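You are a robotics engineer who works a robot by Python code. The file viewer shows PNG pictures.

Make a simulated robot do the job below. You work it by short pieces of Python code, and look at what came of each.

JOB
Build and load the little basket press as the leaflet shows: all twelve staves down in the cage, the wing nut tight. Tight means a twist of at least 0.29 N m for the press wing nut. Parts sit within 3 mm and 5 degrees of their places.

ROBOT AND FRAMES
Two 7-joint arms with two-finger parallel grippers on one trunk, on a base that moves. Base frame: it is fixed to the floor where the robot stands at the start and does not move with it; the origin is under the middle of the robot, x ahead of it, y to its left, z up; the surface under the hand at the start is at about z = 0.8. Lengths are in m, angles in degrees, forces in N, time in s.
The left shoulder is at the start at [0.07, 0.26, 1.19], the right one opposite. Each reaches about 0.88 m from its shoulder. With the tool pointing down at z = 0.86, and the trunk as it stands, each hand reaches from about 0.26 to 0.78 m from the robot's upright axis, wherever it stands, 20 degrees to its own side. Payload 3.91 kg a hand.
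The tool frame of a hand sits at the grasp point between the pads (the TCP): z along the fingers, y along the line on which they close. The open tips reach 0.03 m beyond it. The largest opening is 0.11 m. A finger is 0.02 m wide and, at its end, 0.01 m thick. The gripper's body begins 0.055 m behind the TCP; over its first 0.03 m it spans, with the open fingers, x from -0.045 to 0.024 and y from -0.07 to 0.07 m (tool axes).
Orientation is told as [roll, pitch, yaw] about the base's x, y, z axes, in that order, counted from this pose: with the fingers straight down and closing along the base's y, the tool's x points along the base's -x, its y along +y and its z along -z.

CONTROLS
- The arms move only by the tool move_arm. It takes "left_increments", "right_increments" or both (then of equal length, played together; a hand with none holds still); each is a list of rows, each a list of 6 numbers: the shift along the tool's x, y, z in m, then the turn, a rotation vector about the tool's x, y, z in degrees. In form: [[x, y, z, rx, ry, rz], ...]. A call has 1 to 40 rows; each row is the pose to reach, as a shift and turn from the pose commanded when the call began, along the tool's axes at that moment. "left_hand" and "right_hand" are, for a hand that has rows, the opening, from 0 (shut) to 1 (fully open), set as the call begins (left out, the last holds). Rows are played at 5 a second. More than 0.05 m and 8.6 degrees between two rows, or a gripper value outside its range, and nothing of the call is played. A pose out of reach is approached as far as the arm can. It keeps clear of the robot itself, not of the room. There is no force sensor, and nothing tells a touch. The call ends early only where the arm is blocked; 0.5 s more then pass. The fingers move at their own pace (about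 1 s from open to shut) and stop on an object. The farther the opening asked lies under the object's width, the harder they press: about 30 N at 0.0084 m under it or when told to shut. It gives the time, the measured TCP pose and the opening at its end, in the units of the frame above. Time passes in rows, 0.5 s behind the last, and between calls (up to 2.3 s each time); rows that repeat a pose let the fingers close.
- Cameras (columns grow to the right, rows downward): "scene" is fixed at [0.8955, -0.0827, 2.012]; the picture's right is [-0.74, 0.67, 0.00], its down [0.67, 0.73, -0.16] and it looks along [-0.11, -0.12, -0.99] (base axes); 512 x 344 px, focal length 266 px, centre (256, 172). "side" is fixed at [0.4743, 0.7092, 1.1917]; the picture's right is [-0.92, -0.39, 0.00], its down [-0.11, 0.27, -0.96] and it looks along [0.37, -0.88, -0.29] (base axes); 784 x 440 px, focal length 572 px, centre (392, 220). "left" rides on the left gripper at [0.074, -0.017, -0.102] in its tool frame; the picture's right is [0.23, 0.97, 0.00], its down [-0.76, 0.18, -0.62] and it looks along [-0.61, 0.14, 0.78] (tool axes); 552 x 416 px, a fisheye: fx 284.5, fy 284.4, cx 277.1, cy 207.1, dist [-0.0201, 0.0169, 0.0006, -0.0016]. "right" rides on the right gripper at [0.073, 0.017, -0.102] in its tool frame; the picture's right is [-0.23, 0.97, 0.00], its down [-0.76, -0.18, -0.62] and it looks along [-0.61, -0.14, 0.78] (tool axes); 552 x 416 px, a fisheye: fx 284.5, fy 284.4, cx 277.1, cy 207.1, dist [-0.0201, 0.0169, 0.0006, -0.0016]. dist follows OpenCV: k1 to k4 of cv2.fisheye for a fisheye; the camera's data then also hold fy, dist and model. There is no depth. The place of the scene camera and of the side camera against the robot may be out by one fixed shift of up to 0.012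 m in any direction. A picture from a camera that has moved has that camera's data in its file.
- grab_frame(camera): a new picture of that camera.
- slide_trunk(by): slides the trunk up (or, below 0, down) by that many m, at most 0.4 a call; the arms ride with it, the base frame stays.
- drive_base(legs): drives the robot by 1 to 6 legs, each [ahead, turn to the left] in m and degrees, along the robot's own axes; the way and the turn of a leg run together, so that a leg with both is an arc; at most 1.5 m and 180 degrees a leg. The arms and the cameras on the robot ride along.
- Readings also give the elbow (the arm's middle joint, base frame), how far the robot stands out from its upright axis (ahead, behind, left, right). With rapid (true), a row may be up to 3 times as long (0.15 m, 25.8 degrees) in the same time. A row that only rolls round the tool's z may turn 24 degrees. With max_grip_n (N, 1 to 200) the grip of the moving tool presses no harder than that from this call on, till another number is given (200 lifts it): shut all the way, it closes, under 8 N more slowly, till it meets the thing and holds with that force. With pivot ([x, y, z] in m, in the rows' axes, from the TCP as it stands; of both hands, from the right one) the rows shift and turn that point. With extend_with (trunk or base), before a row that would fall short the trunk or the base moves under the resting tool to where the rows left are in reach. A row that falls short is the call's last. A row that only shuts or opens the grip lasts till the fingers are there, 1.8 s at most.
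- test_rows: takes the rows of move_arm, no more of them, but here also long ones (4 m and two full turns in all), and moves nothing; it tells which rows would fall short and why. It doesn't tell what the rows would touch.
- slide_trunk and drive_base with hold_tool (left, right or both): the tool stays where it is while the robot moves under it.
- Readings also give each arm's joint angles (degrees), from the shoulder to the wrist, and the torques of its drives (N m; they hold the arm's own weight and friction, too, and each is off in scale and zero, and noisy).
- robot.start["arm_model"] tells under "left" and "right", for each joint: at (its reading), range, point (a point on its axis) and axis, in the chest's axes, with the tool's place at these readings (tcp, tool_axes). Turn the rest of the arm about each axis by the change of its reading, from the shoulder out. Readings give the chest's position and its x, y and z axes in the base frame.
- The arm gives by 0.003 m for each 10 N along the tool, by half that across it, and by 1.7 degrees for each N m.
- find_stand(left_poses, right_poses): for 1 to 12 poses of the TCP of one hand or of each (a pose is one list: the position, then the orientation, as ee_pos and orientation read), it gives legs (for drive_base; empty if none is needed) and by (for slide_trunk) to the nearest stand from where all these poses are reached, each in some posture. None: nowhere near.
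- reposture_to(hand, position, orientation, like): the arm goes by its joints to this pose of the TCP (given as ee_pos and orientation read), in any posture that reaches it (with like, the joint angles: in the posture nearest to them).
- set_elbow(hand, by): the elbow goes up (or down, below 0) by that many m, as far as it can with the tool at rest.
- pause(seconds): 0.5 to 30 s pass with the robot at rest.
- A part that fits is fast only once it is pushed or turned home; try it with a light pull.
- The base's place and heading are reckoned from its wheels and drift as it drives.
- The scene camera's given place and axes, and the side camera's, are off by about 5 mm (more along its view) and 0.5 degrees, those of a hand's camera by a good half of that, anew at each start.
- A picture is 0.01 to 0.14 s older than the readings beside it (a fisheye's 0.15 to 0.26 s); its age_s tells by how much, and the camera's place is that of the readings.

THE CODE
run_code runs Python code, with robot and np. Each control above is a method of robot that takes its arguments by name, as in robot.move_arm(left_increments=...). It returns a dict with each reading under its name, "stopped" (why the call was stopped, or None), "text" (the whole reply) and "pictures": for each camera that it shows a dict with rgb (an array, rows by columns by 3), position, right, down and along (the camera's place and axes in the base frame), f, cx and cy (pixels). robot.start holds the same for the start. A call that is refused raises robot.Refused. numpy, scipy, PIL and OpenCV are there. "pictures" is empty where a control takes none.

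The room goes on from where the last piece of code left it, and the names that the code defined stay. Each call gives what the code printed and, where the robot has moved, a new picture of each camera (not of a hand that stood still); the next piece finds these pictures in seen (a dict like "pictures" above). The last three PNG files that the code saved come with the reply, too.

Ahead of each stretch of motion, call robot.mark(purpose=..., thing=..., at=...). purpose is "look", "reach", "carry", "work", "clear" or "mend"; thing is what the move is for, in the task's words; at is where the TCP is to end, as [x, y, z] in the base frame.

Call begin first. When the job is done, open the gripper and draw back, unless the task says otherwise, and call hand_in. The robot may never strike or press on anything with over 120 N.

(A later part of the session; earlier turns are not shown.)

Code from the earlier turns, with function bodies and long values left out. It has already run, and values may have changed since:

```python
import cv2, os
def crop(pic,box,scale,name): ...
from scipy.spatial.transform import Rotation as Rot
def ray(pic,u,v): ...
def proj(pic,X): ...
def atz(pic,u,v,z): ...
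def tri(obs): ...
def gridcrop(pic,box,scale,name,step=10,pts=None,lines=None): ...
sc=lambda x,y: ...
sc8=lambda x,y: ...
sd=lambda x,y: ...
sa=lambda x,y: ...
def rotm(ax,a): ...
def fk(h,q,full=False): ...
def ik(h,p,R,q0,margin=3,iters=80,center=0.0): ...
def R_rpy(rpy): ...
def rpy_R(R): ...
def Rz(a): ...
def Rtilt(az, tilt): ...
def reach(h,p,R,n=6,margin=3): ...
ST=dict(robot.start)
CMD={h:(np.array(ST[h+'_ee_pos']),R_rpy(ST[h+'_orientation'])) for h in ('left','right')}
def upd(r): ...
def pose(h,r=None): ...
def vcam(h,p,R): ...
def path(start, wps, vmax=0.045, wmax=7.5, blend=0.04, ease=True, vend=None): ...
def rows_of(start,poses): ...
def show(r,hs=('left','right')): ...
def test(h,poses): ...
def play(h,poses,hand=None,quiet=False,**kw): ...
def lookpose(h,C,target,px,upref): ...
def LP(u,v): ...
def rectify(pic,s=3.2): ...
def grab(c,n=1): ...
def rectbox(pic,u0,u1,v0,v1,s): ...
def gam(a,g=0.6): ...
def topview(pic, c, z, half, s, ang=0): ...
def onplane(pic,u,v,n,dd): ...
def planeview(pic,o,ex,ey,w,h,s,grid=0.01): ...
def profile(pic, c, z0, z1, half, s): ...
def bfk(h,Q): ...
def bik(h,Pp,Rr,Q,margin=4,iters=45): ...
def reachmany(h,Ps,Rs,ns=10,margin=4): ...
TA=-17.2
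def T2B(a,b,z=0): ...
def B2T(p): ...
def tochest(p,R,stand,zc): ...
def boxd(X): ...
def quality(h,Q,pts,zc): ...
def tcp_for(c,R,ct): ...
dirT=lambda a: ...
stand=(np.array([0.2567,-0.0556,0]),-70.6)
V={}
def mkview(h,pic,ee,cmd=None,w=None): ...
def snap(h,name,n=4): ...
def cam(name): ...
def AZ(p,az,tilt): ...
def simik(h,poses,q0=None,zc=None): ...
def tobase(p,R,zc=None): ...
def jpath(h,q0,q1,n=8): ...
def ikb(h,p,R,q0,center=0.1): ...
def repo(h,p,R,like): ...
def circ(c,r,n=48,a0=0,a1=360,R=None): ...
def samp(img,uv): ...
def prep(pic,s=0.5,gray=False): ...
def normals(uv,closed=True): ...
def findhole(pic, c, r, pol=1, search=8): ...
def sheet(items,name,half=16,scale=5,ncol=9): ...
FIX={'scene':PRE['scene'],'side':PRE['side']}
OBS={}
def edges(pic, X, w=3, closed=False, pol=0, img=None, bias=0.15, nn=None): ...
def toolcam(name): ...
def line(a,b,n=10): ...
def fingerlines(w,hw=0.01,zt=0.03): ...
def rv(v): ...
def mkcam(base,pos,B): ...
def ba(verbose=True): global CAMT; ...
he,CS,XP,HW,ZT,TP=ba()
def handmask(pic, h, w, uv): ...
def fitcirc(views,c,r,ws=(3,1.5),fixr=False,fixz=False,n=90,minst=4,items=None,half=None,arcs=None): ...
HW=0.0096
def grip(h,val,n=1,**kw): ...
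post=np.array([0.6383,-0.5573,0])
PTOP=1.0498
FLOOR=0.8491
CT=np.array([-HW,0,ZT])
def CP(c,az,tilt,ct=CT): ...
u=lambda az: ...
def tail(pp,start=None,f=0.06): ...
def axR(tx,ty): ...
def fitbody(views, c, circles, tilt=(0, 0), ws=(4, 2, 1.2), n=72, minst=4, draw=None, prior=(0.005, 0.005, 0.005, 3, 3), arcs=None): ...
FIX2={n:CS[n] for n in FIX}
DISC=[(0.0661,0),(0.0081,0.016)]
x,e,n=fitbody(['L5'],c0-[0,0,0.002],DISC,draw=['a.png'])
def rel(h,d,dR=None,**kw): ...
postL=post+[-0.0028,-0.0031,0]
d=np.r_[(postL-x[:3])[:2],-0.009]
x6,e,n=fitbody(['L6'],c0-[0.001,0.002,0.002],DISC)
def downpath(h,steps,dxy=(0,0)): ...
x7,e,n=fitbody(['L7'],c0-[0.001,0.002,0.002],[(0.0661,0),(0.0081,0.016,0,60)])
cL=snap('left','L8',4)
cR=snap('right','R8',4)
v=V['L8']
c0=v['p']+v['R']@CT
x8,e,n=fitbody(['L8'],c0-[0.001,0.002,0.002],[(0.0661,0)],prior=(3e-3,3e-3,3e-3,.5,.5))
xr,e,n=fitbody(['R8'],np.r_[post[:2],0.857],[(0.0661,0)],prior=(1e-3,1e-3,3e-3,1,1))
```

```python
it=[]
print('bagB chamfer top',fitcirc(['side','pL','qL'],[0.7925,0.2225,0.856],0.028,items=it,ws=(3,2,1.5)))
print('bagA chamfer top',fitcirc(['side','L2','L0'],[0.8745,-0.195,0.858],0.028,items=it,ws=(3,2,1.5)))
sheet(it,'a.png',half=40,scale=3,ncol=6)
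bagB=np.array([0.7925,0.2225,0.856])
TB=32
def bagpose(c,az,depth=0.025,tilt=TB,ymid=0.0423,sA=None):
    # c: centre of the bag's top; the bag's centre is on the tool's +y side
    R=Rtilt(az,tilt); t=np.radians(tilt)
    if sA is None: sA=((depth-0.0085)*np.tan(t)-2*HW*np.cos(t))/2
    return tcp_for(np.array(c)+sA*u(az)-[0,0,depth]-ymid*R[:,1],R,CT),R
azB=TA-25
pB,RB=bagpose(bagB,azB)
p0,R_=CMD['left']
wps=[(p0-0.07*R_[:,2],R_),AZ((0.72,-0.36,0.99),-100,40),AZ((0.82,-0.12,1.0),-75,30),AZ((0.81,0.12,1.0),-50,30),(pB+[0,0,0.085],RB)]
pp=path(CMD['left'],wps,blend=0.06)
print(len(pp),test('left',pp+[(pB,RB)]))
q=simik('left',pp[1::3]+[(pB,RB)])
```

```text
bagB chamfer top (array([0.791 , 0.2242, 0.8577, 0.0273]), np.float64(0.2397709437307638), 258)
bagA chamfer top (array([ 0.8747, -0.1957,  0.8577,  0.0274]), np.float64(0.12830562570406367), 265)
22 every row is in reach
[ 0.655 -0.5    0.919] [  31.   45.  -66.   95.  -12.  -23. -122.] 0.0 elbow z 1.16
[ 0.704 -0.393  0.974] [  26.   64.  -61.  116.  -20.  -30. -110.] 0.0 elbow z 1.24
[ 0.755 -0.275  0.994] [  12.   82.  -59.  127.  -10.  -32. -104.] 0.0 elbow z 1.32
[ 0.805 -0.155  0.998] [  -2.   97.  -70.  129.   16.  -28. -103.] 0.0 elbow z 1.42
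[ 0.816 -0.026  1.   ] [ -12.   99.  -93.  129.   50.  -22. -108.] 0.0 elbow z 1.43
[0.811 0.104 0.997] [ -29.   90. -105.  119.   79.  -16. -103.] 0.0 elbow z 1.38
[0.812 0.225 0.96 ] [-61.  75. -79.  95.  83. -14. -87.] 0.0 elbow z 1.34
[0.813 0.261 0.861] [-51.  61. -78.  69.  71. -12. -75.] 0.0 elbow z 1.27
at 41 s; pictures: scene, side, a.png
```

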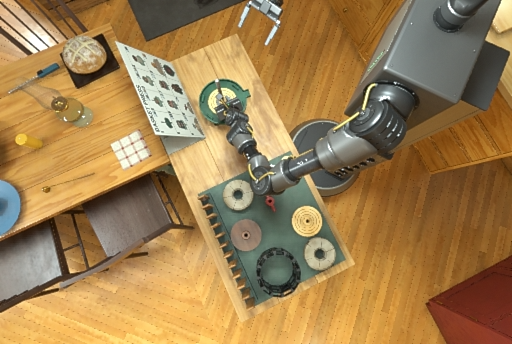

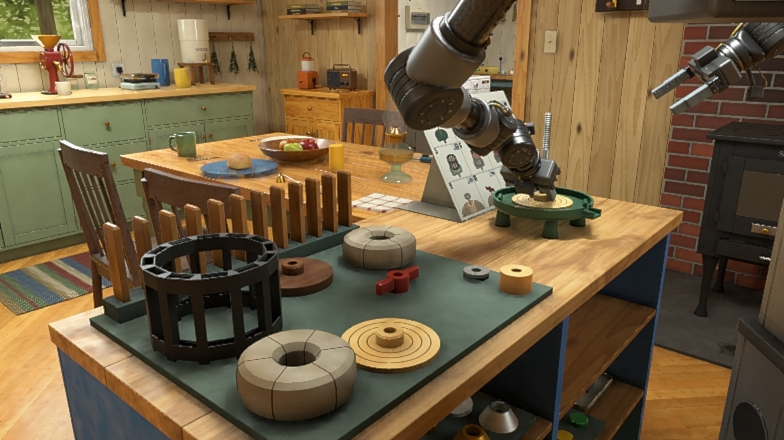

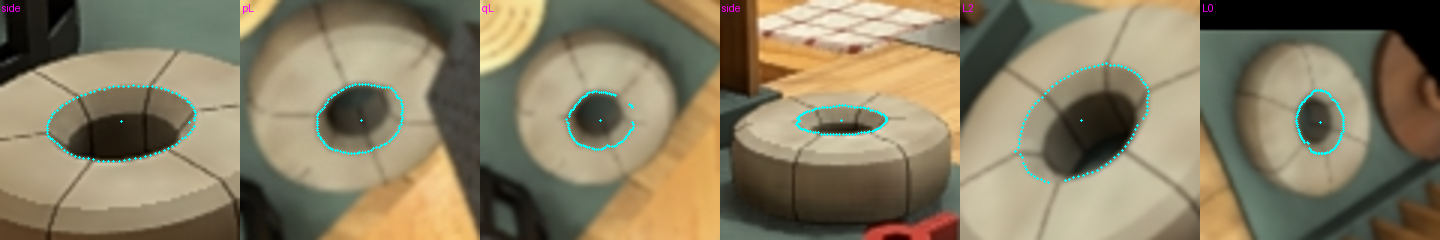

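```python
bagB=np.array([0.791,0.2242,0.8577]); bagA=np.array([0.8747,-0.1957,0.8577])
azB=TA-48
pB,RB=bagpose(bagB,azB)
wps=[(p0-0.07*R_[:,2],R_),AZ((0.72,-0.36,0.99),-100,40),AZ((0.82,-0.12,1.0),-82,30),AZ((0.82,0.12,1.0),-70,30),(pB+[0,0,0.07],RB)]
pp=path(CMD['left'],wps,blend=0.06)
tx=test('left',pp+[(pB,RB)]); print(tx)
if 'every' in tx:
    robot.mark(purpose='clear',thing='first press disc',at=list(pp[2][0]))
    r=grip('left',0.6,quiet=True); print(r['left_width'],r['time_s'])
    cR=snap('right','R9',2)
    robot.mark(purpose='reach',thing='first pulp bag',at=list(pB))
    r=play('left',tail(pp))
    cL=snap('left','L9',4); cR=snap('right','R10',4)
    for n_ in('R9','R10'): print(fitbody([n_],np.r_[post[:2],0.857],[(0.0661,0)],prior=(1e-3,1e-3,3e-3,1,1)))
```

```text
every row is in reach
0.0662 41.8
t=46.9 stopped=None
 left p=[0.8243 0.2516 0.9328] rpy=[-0.1, 31.9, 114.8] w=0.0662 err mm=[-0.7  0.1 -0. ] deg=[ 0.1 -0.   0.1]
   q=[-51.3, 69.2, -91.1, 70.5, 84.3, -3.5, -86.6] tq=[-10.35, 12.56, -5.71, 0.48, 1.03, -0.25, -0.17]
(array([ 0.639 , -0.5581,  0.8579, -0.1525,  0.1646]), np.float64(0.08134822954478044), 66)
(array([ 0.6385, -0.5585,  0.8582,  0.0316, -0.0619]), np.float64(0.07343351699973809), 75)
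at 47 s; pictures: scene, left, side
```

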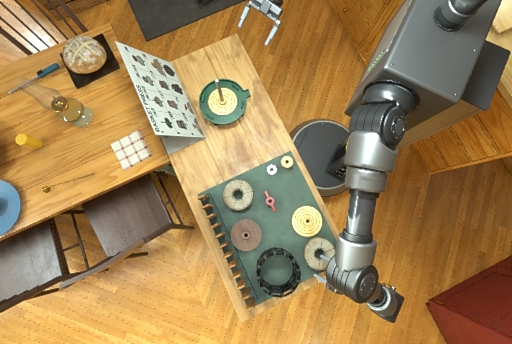

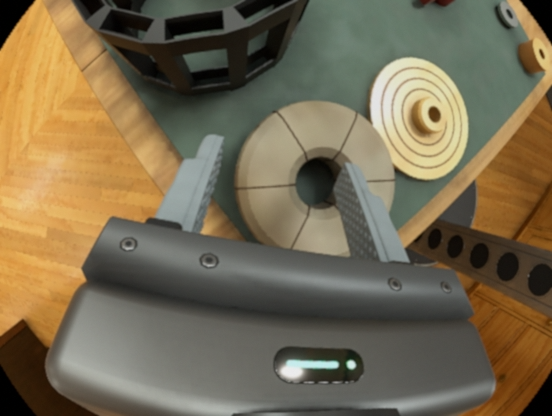

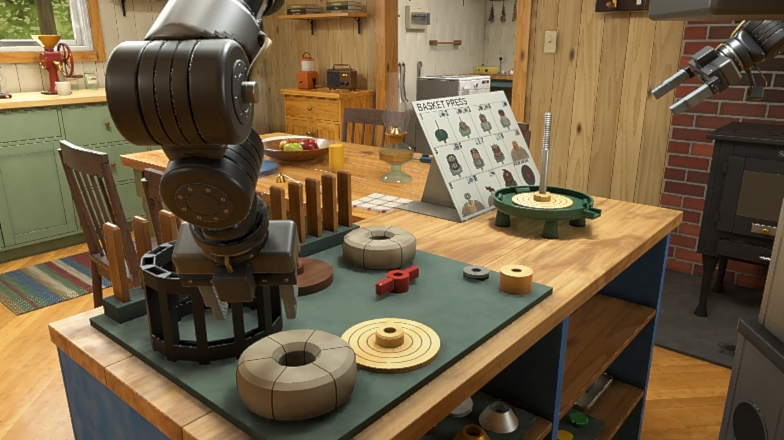

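```python
cL=cam('L9')
for f in('discB','spacer','washer'):
    uv=findhole(cL,XP[f],0.008,1,5)[0]; OBS[('L9',f)]=uv; print(f,uv-proj(cL,XP[f]),atz(cL,*uv,XP[f][2])-XP[f])
OBS[('L5','ptop')]=np.array([294.1,57.2]); OBS[('L7','ptop')]=np.array([342.2,85.3])
he,CS2,XP2,HW2,ZT2,TP=ba()
for n_ in ('L0','L1','L2','L4','L5','L7','L9','R0','R1'): print(n_,(TP[n_][0]-V[n_]['p'])*1000,Rot.from_matrix(TP[n_][1]@V[n_]['R'].T).as_rotvec(degrees=True))
gridcrop(cL,(225,90,405,260),7,'a.png',20,lines=[proj(cL,circ(bagB+[0,0,dz],rr)) for rr,dz in((0.0274,0),(0.021,-0.0085),(0.068,-0.022),(0.059,0))])
gridcrop(gam(cL['rgb'],0.6),(60,0,320,110),5.5,'b.png',20)
gridcrop(grab('side',4),(130,200,380,430),5,'c.png',20)
```

```text
discB [-1.855   0.0126] [0.0018 0.0018 0.    ]
spacer [-1.5517 -0.7358] [0.0039 0.0034 0.    ]
washer [-1.7409 -0.4852] [0.0034 0.0039 0.    ]
left dt mm [ 0.6865 -3.8069 -4.637 ] +- [0.335  0.2668 0.823 ] drot [-0.4379  0.0792 -0.0595] +- [0.0643 0.0757 0.0701]
right dt mm [ 4.4492 -0.4291 -5.9969] +- [0.4102 0.3148 0.7414] drot [-0.3659  0.0048 -0.1902] +- [0.0673 0.1026 0.0733]
epoch [-0.0034  0.0027 -0.144 ] hw 0.009532846424672493 zt 0.028120923782739296 [0.1332 0.753 ] cost 49.31005508020977 61
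discA [ 0.6788 -0.0678  0.8352] [0.3988 0.5818 0.7744]
discB [0.7311 0.0956 0.8351] [0.471  0.6238 0.7971]
nut [ 0.7908 -0.0794  0.8375] [0.4008 0.5865 0.7537]
pbase [ 0.6372 -0.5574  0.8501] [0.4955 0.4797 0.9554]
plate [ 0.9673 -0.0448  0.8441] [0.6832 0.6979 0.9154]
ptop [ 0.6372 -0.5574  1.051 ] [0.4695 0.4541 0.656 ]
spacer [ 0.6153 -0.1546  0.843 ] [0.4037 0.5695 0.724 ]
washer [ 0.6867 -0.1772  0.8242] [0.3755 0.5411 0.7132]
[(('R1', 'pbase'), array([0.6, 0.1]))]
[array([-0.5,  0.7]), array([-0.4, -0.4]), array([ 0.3, -0.4]), array([-0.6, -1.3]), array([0.7, 1.1]), array([ 0.3, -0.7]), array([ 0.6, -0. ]), array([-0.1,  0.9]), array([ 0.1, -0.4]), array([-0.2,  0.7]), array([-0.2, -0.5]), array([-0.2,  0.4])]
L0 [-0.5386 -0.0576 -0.2207] [-0.0023  0.0536  0.0031]
L1 [0.4596 0.2533 0.0895] [ 0.0642 -0.0543 -0.026 ]
L2 [-0.7951 -1.1563 -1.5026] [-0.0414  0.2131  0.0098]
L4 [-0.1488  0.6212  0.4442] [ 0.0077 -0.0394 -0.0736]
L5 [ 1.2522  0.4363 -0.7968] [ 0.0321 -0.0203  0.0291]
L7 [ 0.3858 -0.733   0.2333] [0.0124 0.0081 0.0024]
L9 [-0.2164 -0.1909  0.3746] [-0.0674  0.0259 -0.1026]
R0 [-0.0963 -0.0143 -0.069 ] [-0.0084  0.0188  0.01  ]
R1 [-0.0026  0.5281  0.3219] [ 0.0155 -0.0207  0.036 ]
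at 47 s; pictures: a.png, b.png, c.png
```

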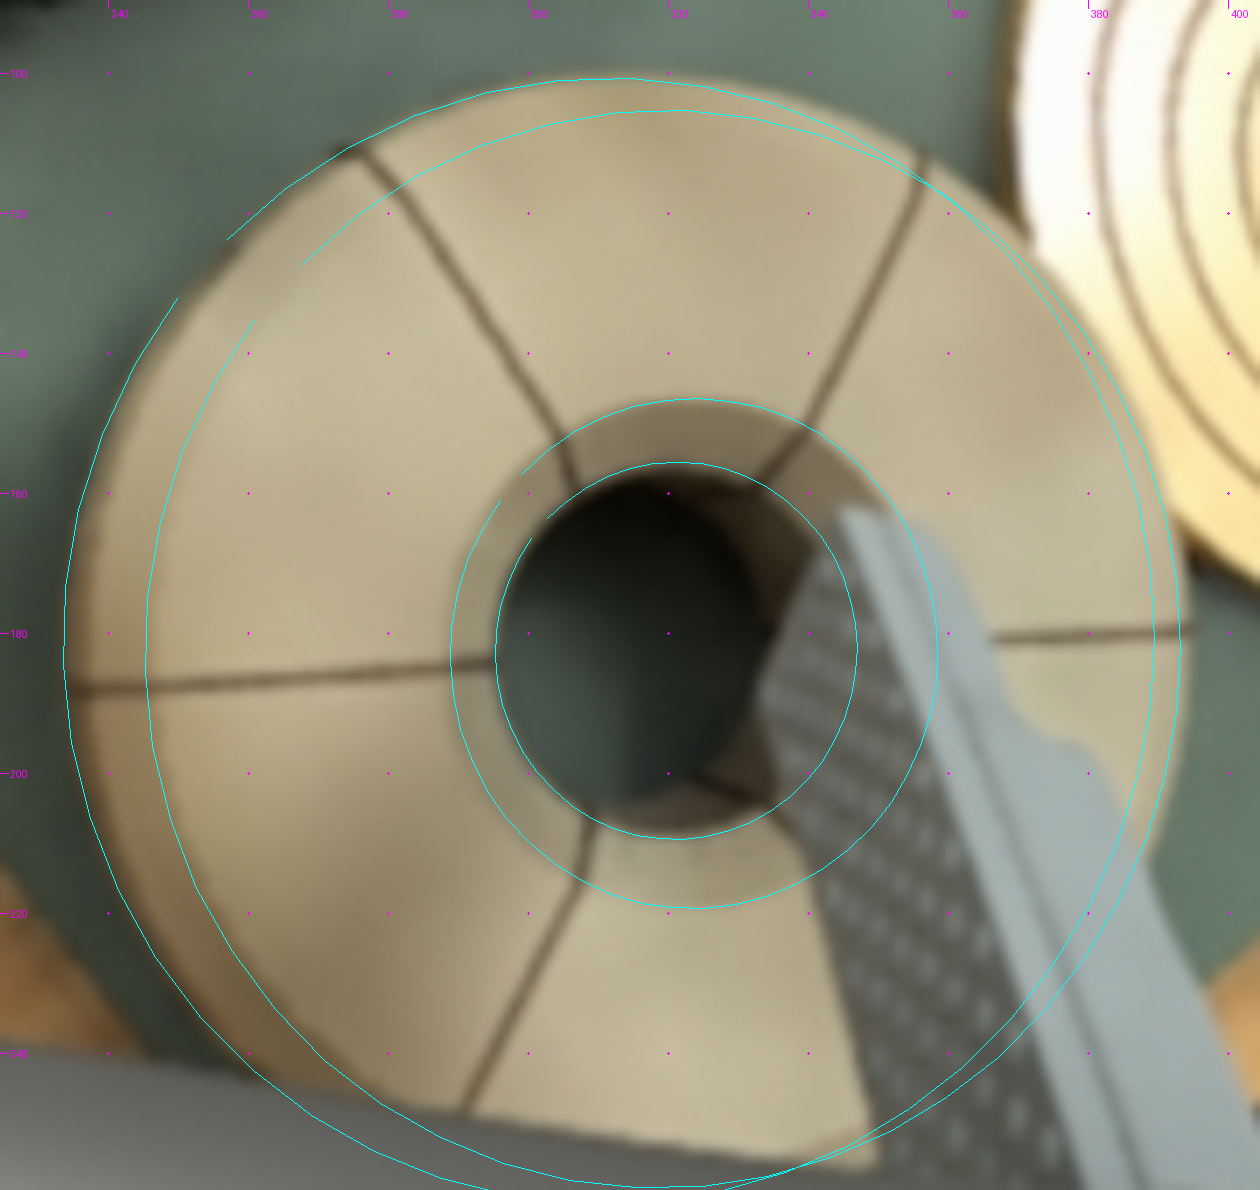

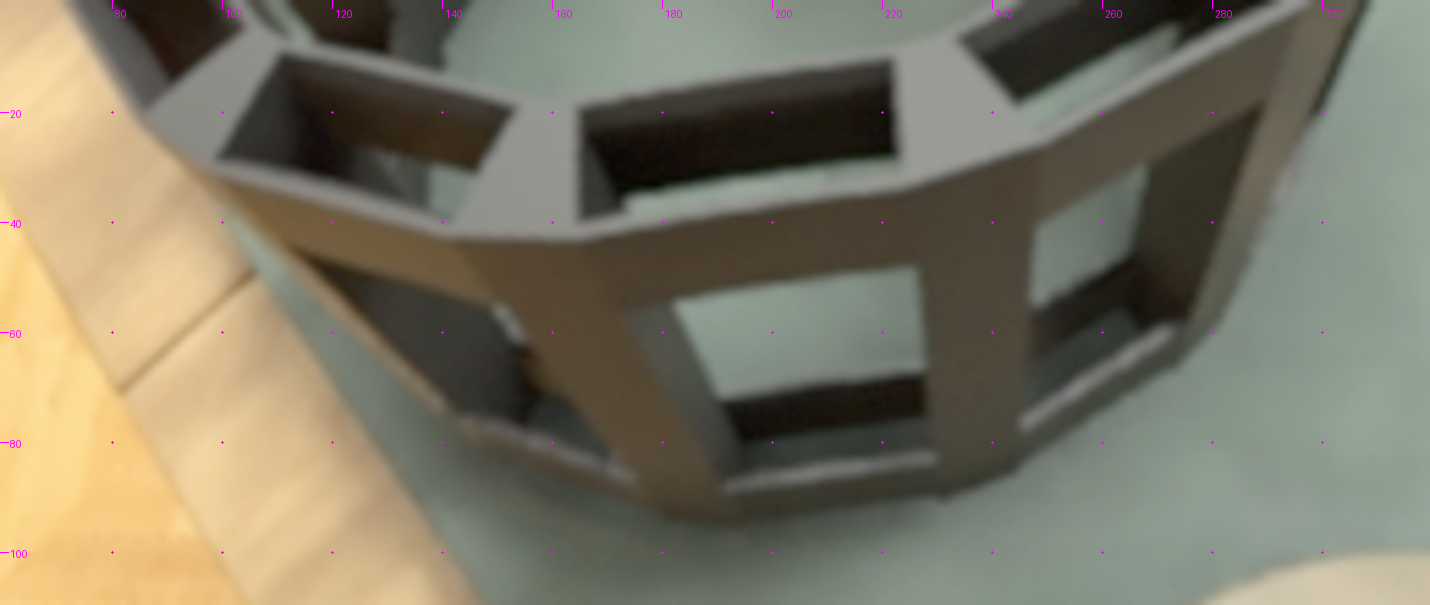

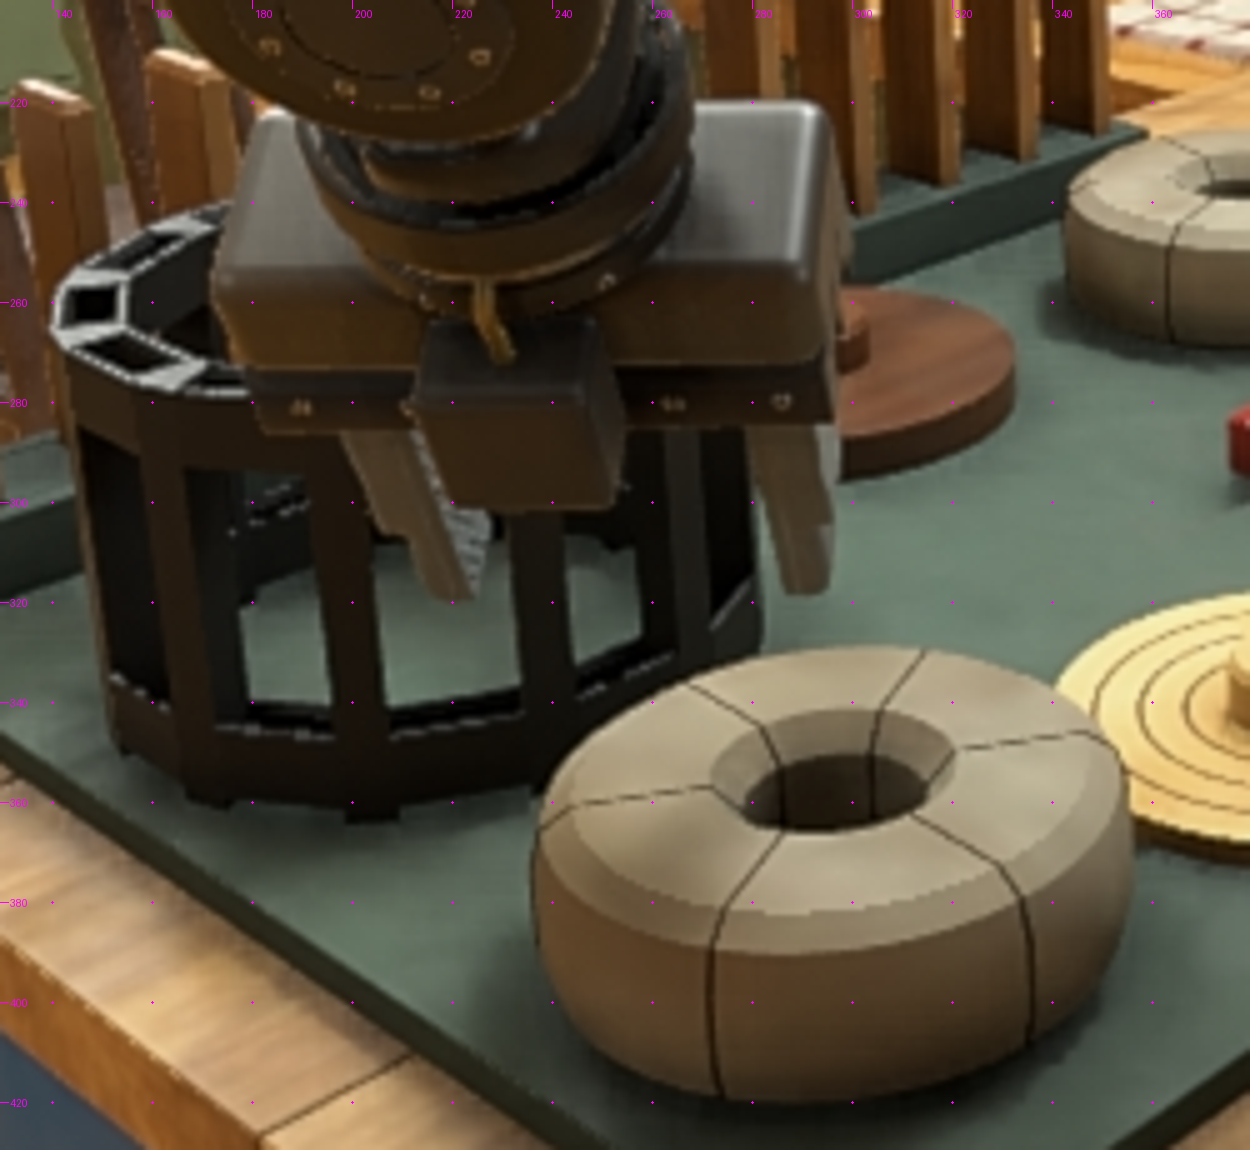

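```python
CAMT=he; XP=XP2; ZT=0.0283; CT=np.array([-HW,0,ZT])
for n in CS2: CS2[n]['rgb']=FIX[n]['rgb'] if n in FIX else V[n]['rgb']
CS=CS2; FIX2={n:CS[n] for n in FIX}
post=np.r_[XP['ptop'][:2],0]; PTOP=XP['ptop'][2]; FLOOR=0.8505
it=[]
for nm,dz,rr in(('mouth',0,0.0274),('bore',-0.0085,0.020),('top',0,0.059),('shoulder',-0.010,0.066)):
    print(nm,fitcirc(['L9','side'],bagB+[0,0,dz],rr,ws=(2,1.2),minst=2.5,items=it,arcs=[None,(0,180) if nm=='mouth' else ((100,180) if nm=='bore' else (0,80))]))
sheet(it,'a.png',half=85,scale=2,ncol=4)
```

```text
mouth (array([0.7908, 0.2251, 0.8573, 0.0276]), np.float64(0.1594636560956036), 154)
bore (array([0.7907, 0.2251, 0.8494, 0.0205]), np.float64(0.08587153214758672), 105)
top (array([0.7906, 0.225 , 0.8568, 0.0576]), np.float64(0.18367208448411682), 73)
shoulder (array([0.7896, 0.2244, 0.8483, 0.0659]), np.float64(0.16987778508977053), 70)
at 47 s; pictures: a.png
```

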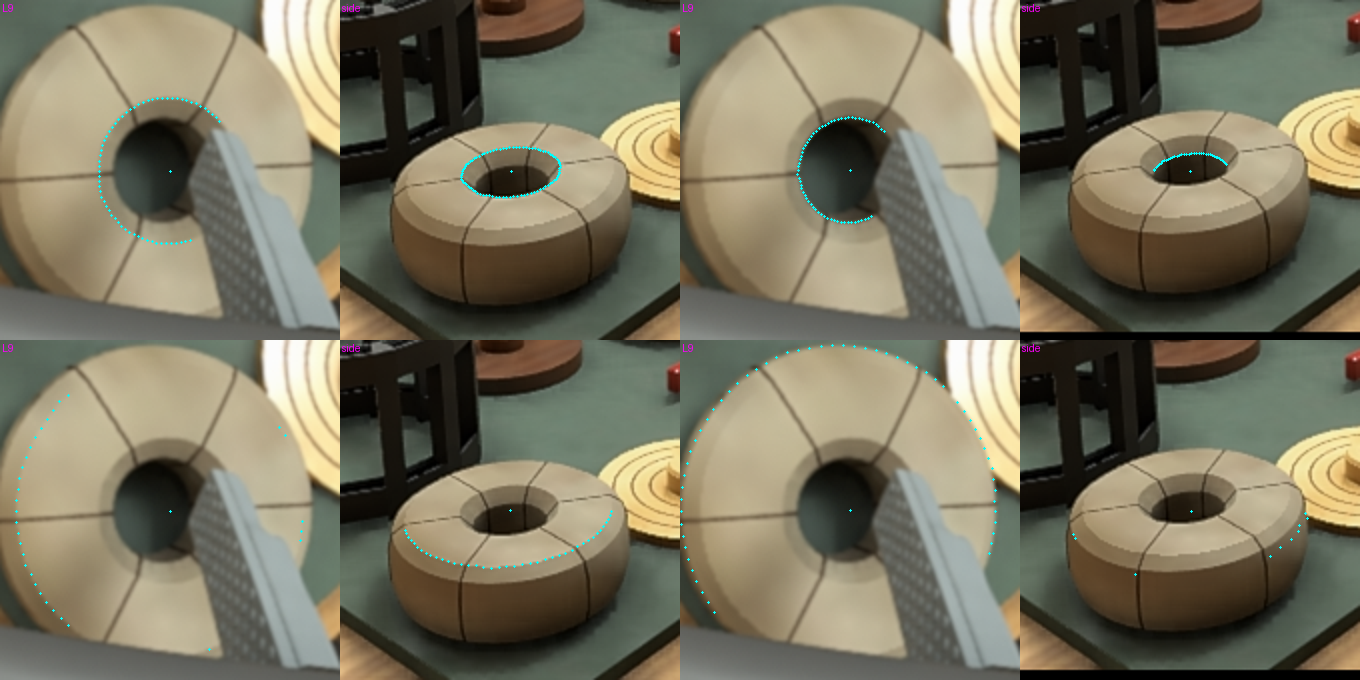

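```python
def seen2cmd(vn,p):
    v=V[vn]; return v['cmd'][0]+(np.array(p)-v['p'])
bagB=np.array([0.7907,0.2251,0.8573])
pB,RB=bagpose(bagB,azB,depth=0.0235,ymid=0.0415)
pB=seen2cmd('L9',pB)
r=play('left',path(CMD['left'],[(pB,RB)],vmax=0.03,vend=0.2),quiet=True)
r=grip('left',0.0)
cL=snap('left','L10',3)
BAG=[(0.0276,0),(0.0205,-0.008),(0.066,-0.0087,60,180)]
xb,e,n=fitbody(['L10'],bagB,BAG,draw=['a.png'],ws=(3,1.5,1)); print(xb,e,n)
robot.mark(purpose='carry',thing='first pulp bag',at=list(bagpose(post+[0,0,0.905],-105)[0]))
r=play('left',tail(rel('left',[0,0,0.03],vmax=0.025),CMD['left']))
cL=snap('left','L11',3)
xb2,e,n=fitbody(['L11'],bagB+[0,0,0.03],BAG,draw=['b.png'],ws=(4,2,1)); print(xb2,e,n)
for vn,xx in(('L10',xb),('L11',xb2)): v=V[vn]; print(v['R'].T@(xx[:3]-v['p']),v['R'].T@axR(*xx[3:])[:,2])
```

```text
t=49.3 stopped=None
 left p=[0.8277 0.2508 0.8784] rpy=[0.1, 33.0, 115.7] w=0.0497 err mm=[ 2.7 -0.7 15.2] deg=[-0.9 -0.4  0.8]
   q=[-47.4, 61.1, -87.0, 55.5, 77.6, -0.4, -79.3] tq=[-6.53, -0.73, -5.92, 3.25, -5.45, 1.66, -0.87]
[ 0.7894  0.2258  0.8588  0.2639 -0.8943] 0.18195941076147226 20
t=51.1 stopped=None
 left p=[0.8265 0.2522 0.8927] rpy=[0.3, 32.1, 114.8] w=0.0002 err mm=[ 1.5  0.7 -0.5] deg=[-0.2  0.2 -0.2]
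   q=[-48.6, 64.5, -88.2, 62.3, 78.9, -1.4, -83.4] tq=[-10.7, 12.34, -4.7, 0.24, 1.04, -0.27, -0.2]
[0.7904 0.2245 0.8836 0.0165 1.1725] 0.06941003506609406 20
[-0.0052  0.0454  0.0197] [ 0.5419  0.0188 -0.8403]
[0.004  0.0443 0.0132] [ 0.5388 -0.0141 -0.8423]
at 51 s; pictures: scene, left, side, a.png, b.png
```

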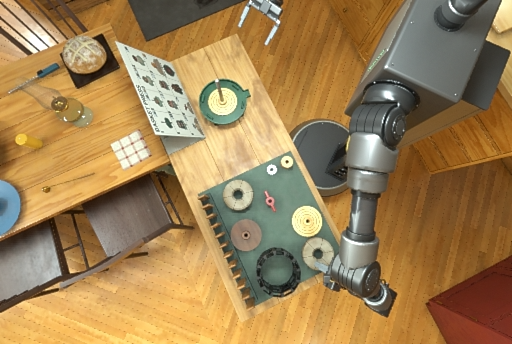

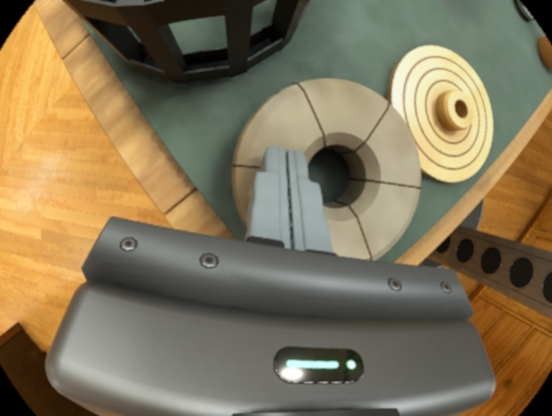

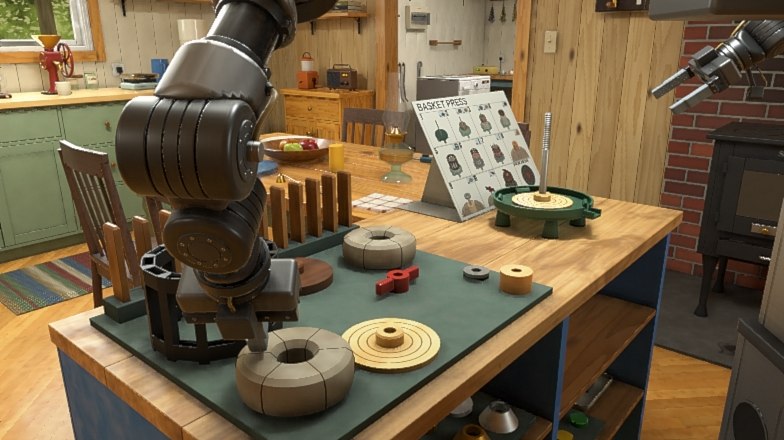

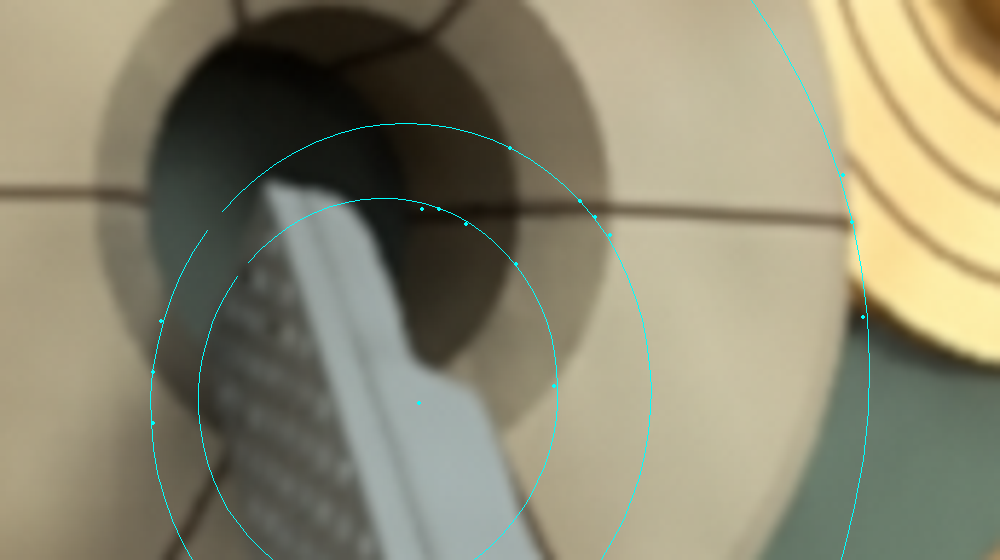

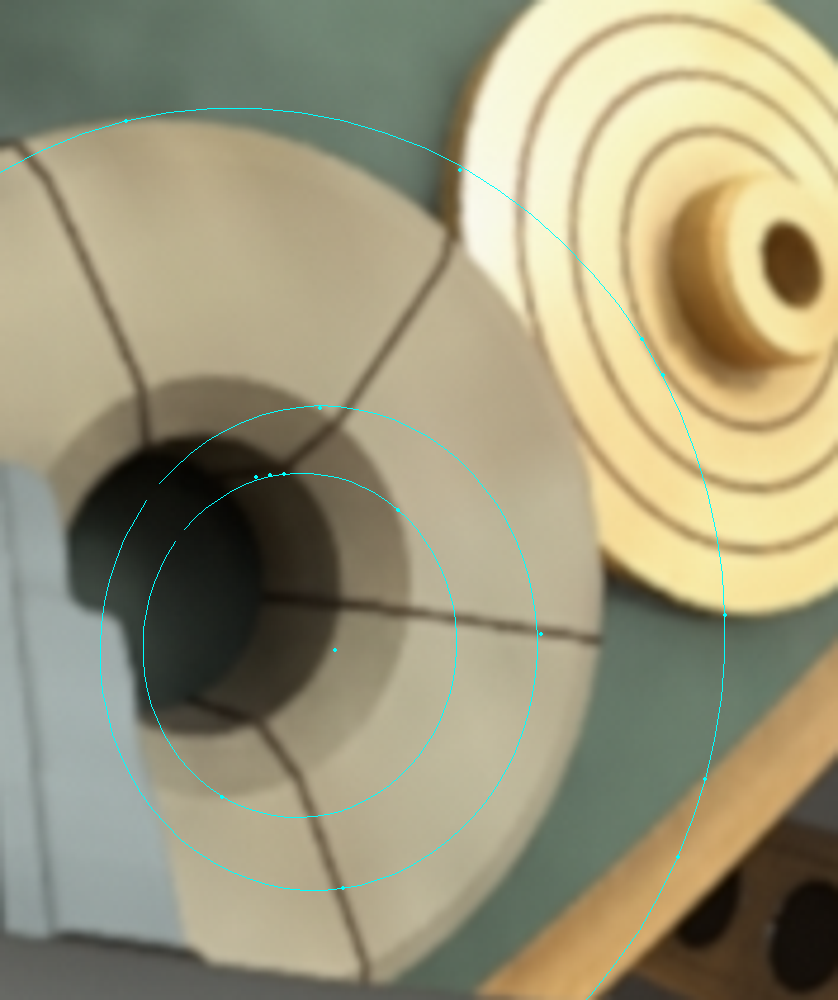

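```python
c=cam('L11'); g=atz(c,334,176,0.8493); print(g)
xb2,e,n=fitbody(['L11'],g+[0,0,0.008],BAG,draw=['b.png'],ws=(6,3,1.5,1)); print(xb2,e,n)
print(findhole(c,XP['discB'],0.008,1,6)[0]-proj(c,XP['discB']))
c=cam('L10'); uv=findhole(c,XP['discB'],0.008,1,25)[0]; print(uv,uv-proj(c,XP['discB']))
gridcrop(c,(0,0,552,300),2.6,'a.png',20,lines=[proj(c,circ(XP['discB'],0.008)),proj(c,circ(bagB,0.0276)),proj(c,circ(xb2[:3],0.0276))])
print(V['L10']['p'],V['L10']['ee'][0],V['L10']['cmd'][0],V['L9']['cmd'][0],V['L9']['p'])
v=V['L10']; print('A',v['p']+v['R']@[-HW,0.025,ZT], 'cmd A',v['cmd'][0]+v['cmd'][1]@[-HW,0.033,ZT])
```

```text
[0.7987 0.2225 0.8493]
[ 0.7973  0.2215  0.857  -0.9437  1.4396] 0.11959738459259231 139
[-0.9221 -0.0041]
[473.8817 113.3811] [0.5753 1.0378]
[0.8277 0.2512 0.878 ] [0.8277 0.2508 0.8784] [0.825  0.2515 0.8632] [0.825  0.2515 0.9328] [0.824  0.2518 0.9325]
A [0.8082 0.2337 0.8491] cmd A [0.798  0.2315 0.8341]
at 51 s; pictures: b.png, a.png
```

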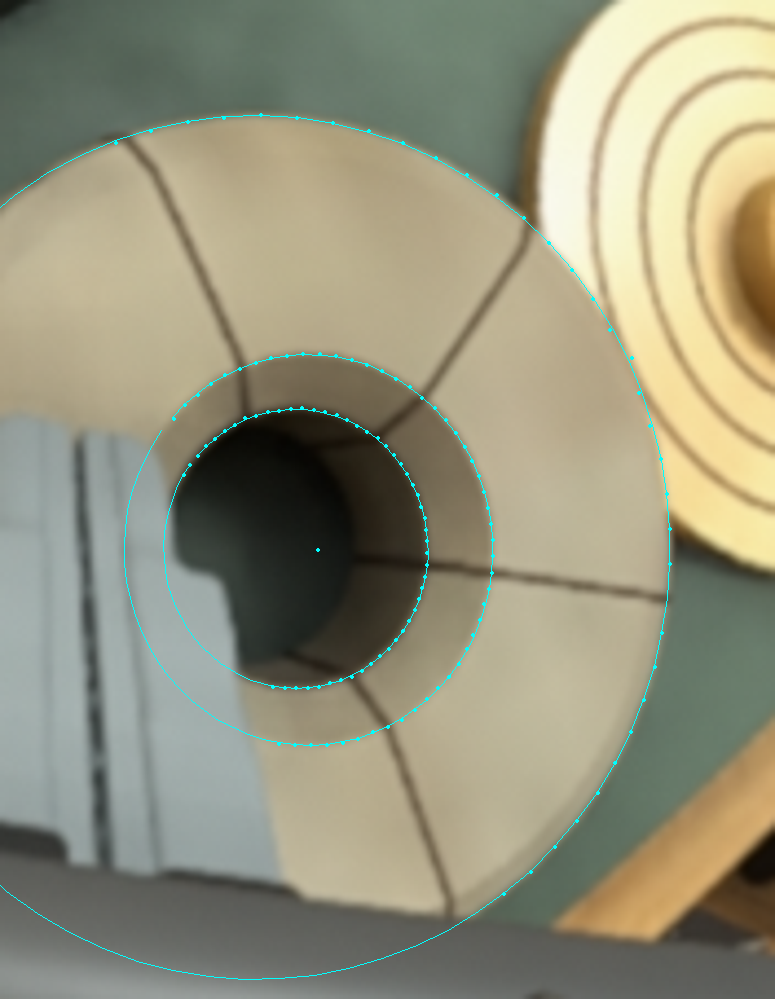

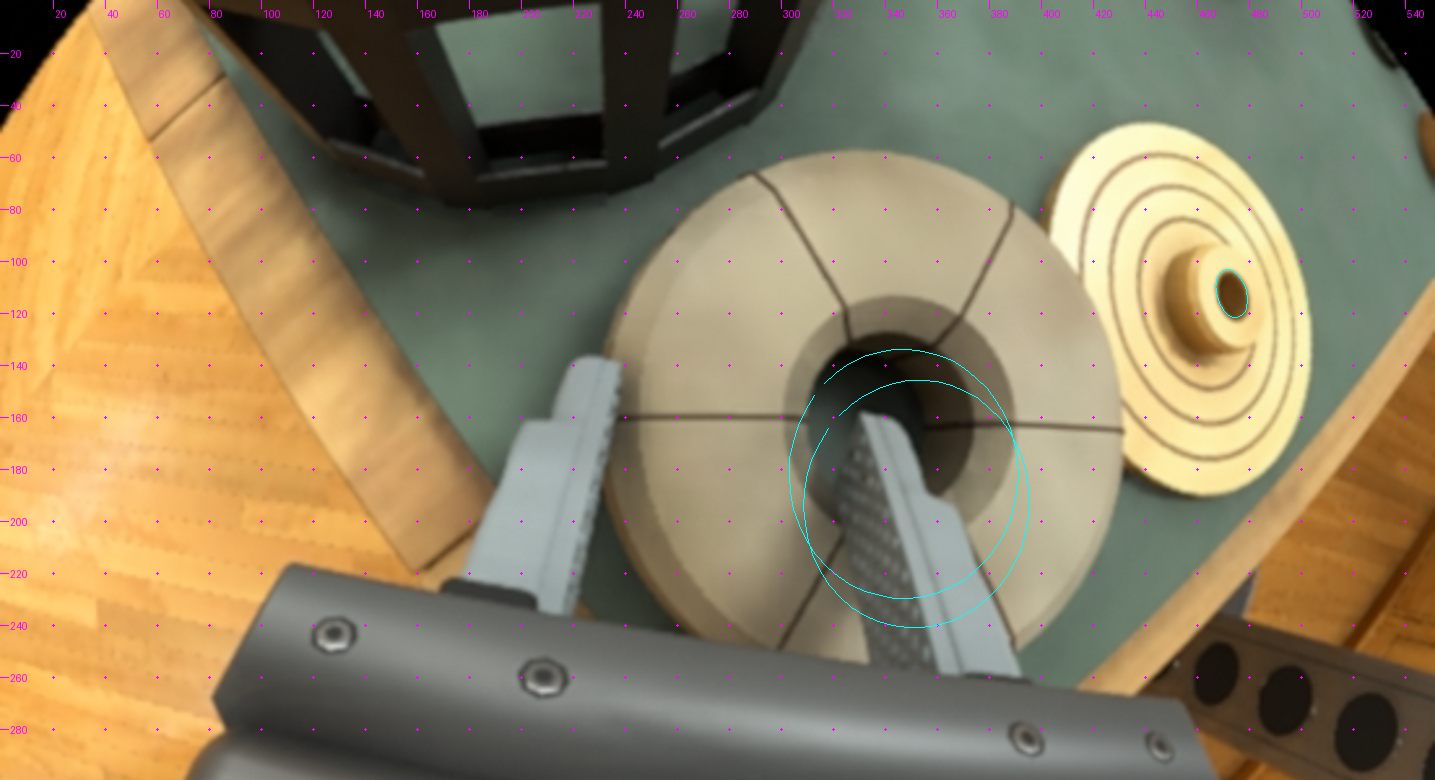

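```python
import json,glob
fs=sorted(glob.glob('pics/*_left.json'))
for f in fs[-22:]:
    j=json.load(open(f)); print(f,j.get('position'),j.get('age_s'))
print(sorted(os.listdir('pics'))[-60:])
```

```text
pics/161_left.json [0.6657, -0.5172, 1.1049] 0.169
pics/162_left.json [0.6657, -0.5172, 1.1049] 0.169
pics/163_left.json [0.6657, -0.5172, 1.1049] 0.169
pics/168_left.json [0.6657, -0.5172, 1.1049] 0.169
pics/170_left.json [0.6659, -0.5172, 1.0076] 0.17
pics/171_left.json [0.6659, -0.5172, 1.0076] 0.17
pics/172_left.json [0.6659, -0.5172, 1.0076] 0.17
pics/173_left.json [0.6659, -0.5172, 1.0076] 0.17
pics/178_left.json [0.6659, -0.5172, 1.0076] 0.17
pics/180_left.json [0.6659, -0.5172, 1.0076] 0.17
pics/186_left.json [0.8429, 0.251, 1.0581] 0.178
pics/187_left.json [0.8429, 0.251, 1.0581] 0.178
pics/188_left.json [0.8429, 0.251, 1.0581] 0.178
pics/189_left.json [0.8429, 0.251, 1.0581] 0.178
pics/194_left.json [0.8429, 0.251, 1.0581] 0.178
pics/201_left.json [0.8464, 0.2532, 1.0037] 0.177
pics/202_left.json [0.8464, 0.2532, 1.0037] 0.177
pics/203_left.json [0.8464, 0.2532, 1.0037] 0.177
pics/205_left.json [0.8458, 0.2523, 1.0181] 0.162
pics/206_left.json [0.8458, 0.2523, 1.0181] 0.162
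pics/207_left.json [0.8458, 0.2523, 1.0181] 0.162
pics/208_left.json [0.8458, 0.2523, 1.0181] 0.162
['180_scene.json', '180_scene.png', '180_side.json', '180_side.png', '183_right.json', '183_right.png', '184_right.json', '184_right.png', '186_left.json', '186_left.png', '187_left.json', '187_left.png', '188_left.json', '188_left.png', '189_left.json', '189_left.png', '190_right.json', '190_right.png', '191_right.json', '191_right.png', '192_right.json', '192_right.png', '193_right.json', '193_right.png', '194_left.json', '194_left.png', '194_right.json', '194_right.png', '194_scene.json', '194_scene.png', '194_side.json', '194_side.png', '195_side.json', '195_side.png', '196_side.json', '196_side.png', '197_side.json', '197_side.png', '198_side.json', '198_side.png', '201_left.json', '201_left.png', '202_left.json', '202_left.png', '203_left.json', '203_left.png', '205_left.json', '205_left.png', '206_left.json', '206_left.png', '207_left.json', '207_left.png', '208_left.json', '208_left.png', '208_right.json', '208_right.png', '208_scene.json', '208_scene.png', '208_side.json', '208_side.png']
at 51 s; pictures: none, as the robot has not moved
```

```python
def wrench(h,q,dt,ct=None):
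    p,R,pts,axs=fk(h,q,True); c=p+R@(CT if ct is None else np.array(ct))
    J=np.vstack([np.cross(axs,c-pts).T,axs.T]); sig=np.array([.6,.6,.4,.3,.1,.1,.06])
    W=np.linalg.lstsq(np.vstack([-J.T/sig[:,None],np.diag([0,0,0,1,1,1])/0.5]),np.r_[np.array(dt)/sig,np.zeros(6)],rcond=None)[0]
    D=Rz(stand[1]); return D@W[:3],D@W[3:],-J.T@W-dt
F,M,res=wrench('left',[-47.4,61.1,-87.0,55.5,77.6,-0.4,-79.3],np.array([-6.53,-0.73,-5.92,3.25,-5.45,1.66,-0.87])-[-10.7,12.34,-4.7,0.24,1.04,-0.27,-0.2])
B=np.array([u(azB),u(azB+90),[0,0,1]]); print('F fwd,left,up',B@F,'M',B@M,res)
c=cam('L10'); g=atz(c,341,162,0.8493)
xx,e,n=fitbody(['L10'],g+[0,0,0.008],BAG,draw=['b.png'],ws=(6,3,1.5,1)); print(xx,e,n,B@(xx[:3]-bagB))
v=V['L10']
for sy in(-1,1):
    for sx in(-1,1): print(sx,sy,B@(v['p']+v['R']@[sx*HW,sy*0.0497/2,ZT]-xx[:3])*1000)
print(rows_of(V['L9']['cmd'],path(V['L9']['cmd'],[(pB,RB)],vmax=0.03,vend=0.2)))
```

```text
F fwd,left,up [ 3.4922  5.2023 39.0722] M [-0.416   0.0445  0.5668] [ 0.5096  0.0349 -0.4785 -0.0563  0.0089 -0.0119  0.0137]
[ 0.8056  0.2129  0.8578 -1.1159  1.1157] 0.13399009555679772 146 [0.0173 0.0084 0.0005]
-1 -1 [-18.4731  61.002   -8.8128]
1 -1 [-2.3664 61.2549  1.6347]
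-1 1 [-17.7796  11.307   -8.6787]
1 1 [-1.6729 11.5599  1.7687]
[[-0.0065381808655014025, -1.0195041234730499e-05, 0.010448401181909385, 6.362708316656915e-15, -7.468095364531817e-15, -2.8078634635974665e-14], [-0.01837511136943207, -2.865246801176664e-05, 0.029364518862291144, -2.413234097131957e-14, 2.746059768355932e-14, 7.070334294432785e-14], [-0.027590707504915695, -4.302242573160049e-05, 0.044091588598469386, -7.183882137356196e-15, 2.6021034864136786e-15, -2.3222271250010104e-14], [-0.03376563318375678, -5.2651040052824204e-05, 0.053959486426355084, 7.322021971360283e-15, 1.242924709857282e-14, -9.521507624179407e-15], [-0.0369159257873881, -5.756331820114945e-05, 0.058993841033585265, -2.136499648186919e-15, 0.0, -4.2135929916365547e-16]]
at 51 s; pictures: b.png
```

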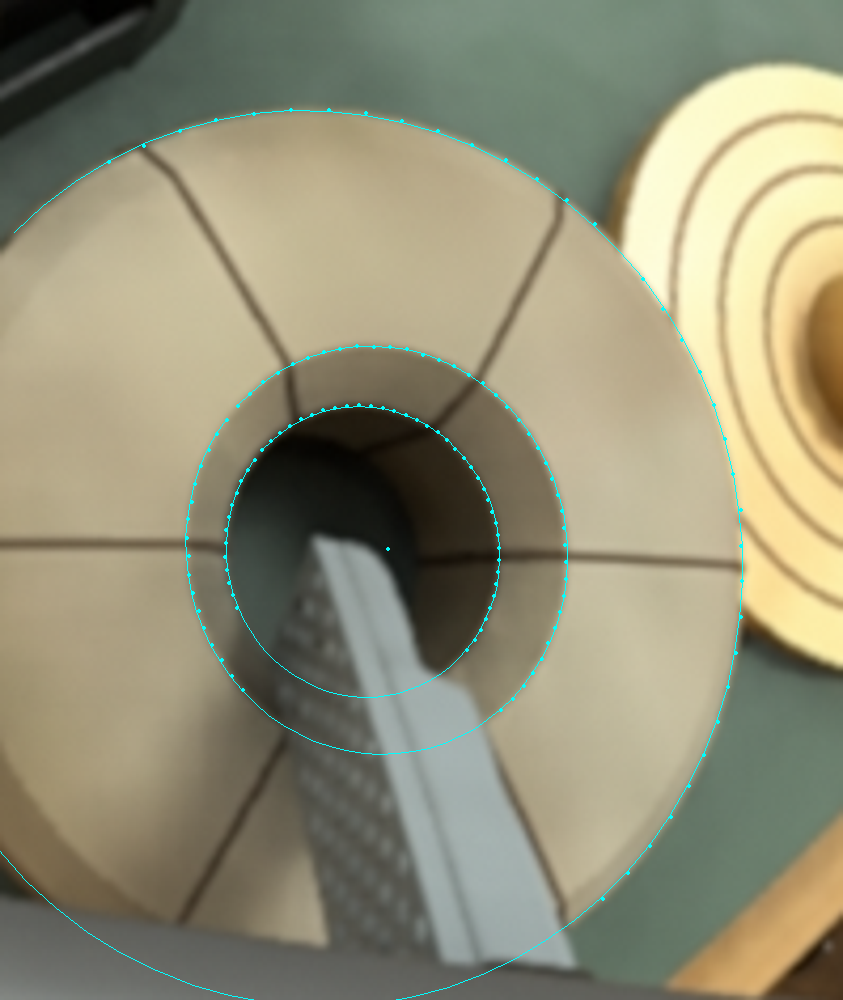

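```python
c=cam('L11'); xb2,e,n=fitbody(['L11'],[0.7973,0.2215,0.8573],BAG,ws=(3,1.5,1),prior=(5e-3,5e-3,5e-4,.1,.1)); print(xb2,e,n)
bagB=xb2[:3]
pB,RB=bagpose(bagB,azB,depth=0.0235,ymid=0.0415); pB=seen2cmd('L11',pB)
robot.mark(purpose='mend',thing='first pulp bag',at=list(pB))
p0=CMD['left'][0]; print(pB-p0)
top=np.r_[pB[:2],p0[2]]
pp=[(p0+(top-p0)*s,RB) for s in(0.2,0.5,0.8,1.0)]+[(top-[0,0,z],RB) for z in(0.001,0.004,0.008,0.012,0.0155,0.017,0.0172)]
tq0=np.array(ST['left_joint torques'])
r=play('left',pp,hand=0.6)
cL=snap('left','L12',3)
def bagrep(vn,guess,az,draw=None,prior=(5e-3,5e-3,2e-3,2,2)):
    xx,e,n=fitbody([vn],guess,BAG,draw=draw,ws=(6,3,1.5,1),prior=prior); v=V[vn]; B=np.array([u(az),u(az+90),[0,0,1]]); print('bag',xx,e,n)
    for sy in(1,-1): print('inner' if sy>0 else 'outer',[np.round(B@(v['p']+v['R']@[sx*HW,sy*v['w']/2,ZT]-xx[:3])*1000,1) for sx in(-1,1)])
    return xx
xx=bagrep('L12',bagB,azB,['a.png'])
```

```text
[ 0.7973  0.2215  0.8571 -0.8344  1.3772] 0.12519108089529524 139
[ 0.0043 -0.0041 -0.0298]
t=53.3 stopped=None
 left p=[0.83   0.248  0.8776] rpy=[0.3, 32.1, 114.9] w=0.0664 err mm=[0.6 0.6 1.6] deg=[-0.2  0.2 -0.1]
   q=[-46.9, 62.9, -87.2, 59.0, 76.4, -0.4, -81.9] tq=[-10.91, 13.85, -4.69, 0.18, 0.99, -0.38, -0.25]
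bag [ 0.7955  0.2216  0.8576 -1.1504  1.5545] 0.22355026836685707 136
inner [array([-3.3,  8.7, -9.7]), array([12.9,  8.7,  0.5])]
outer [array([ -3.2,  75.1, -10. ]), array([13.1, 75.1,  0.2])]
at 53 s; pictures: scene, left, side, a.png
```

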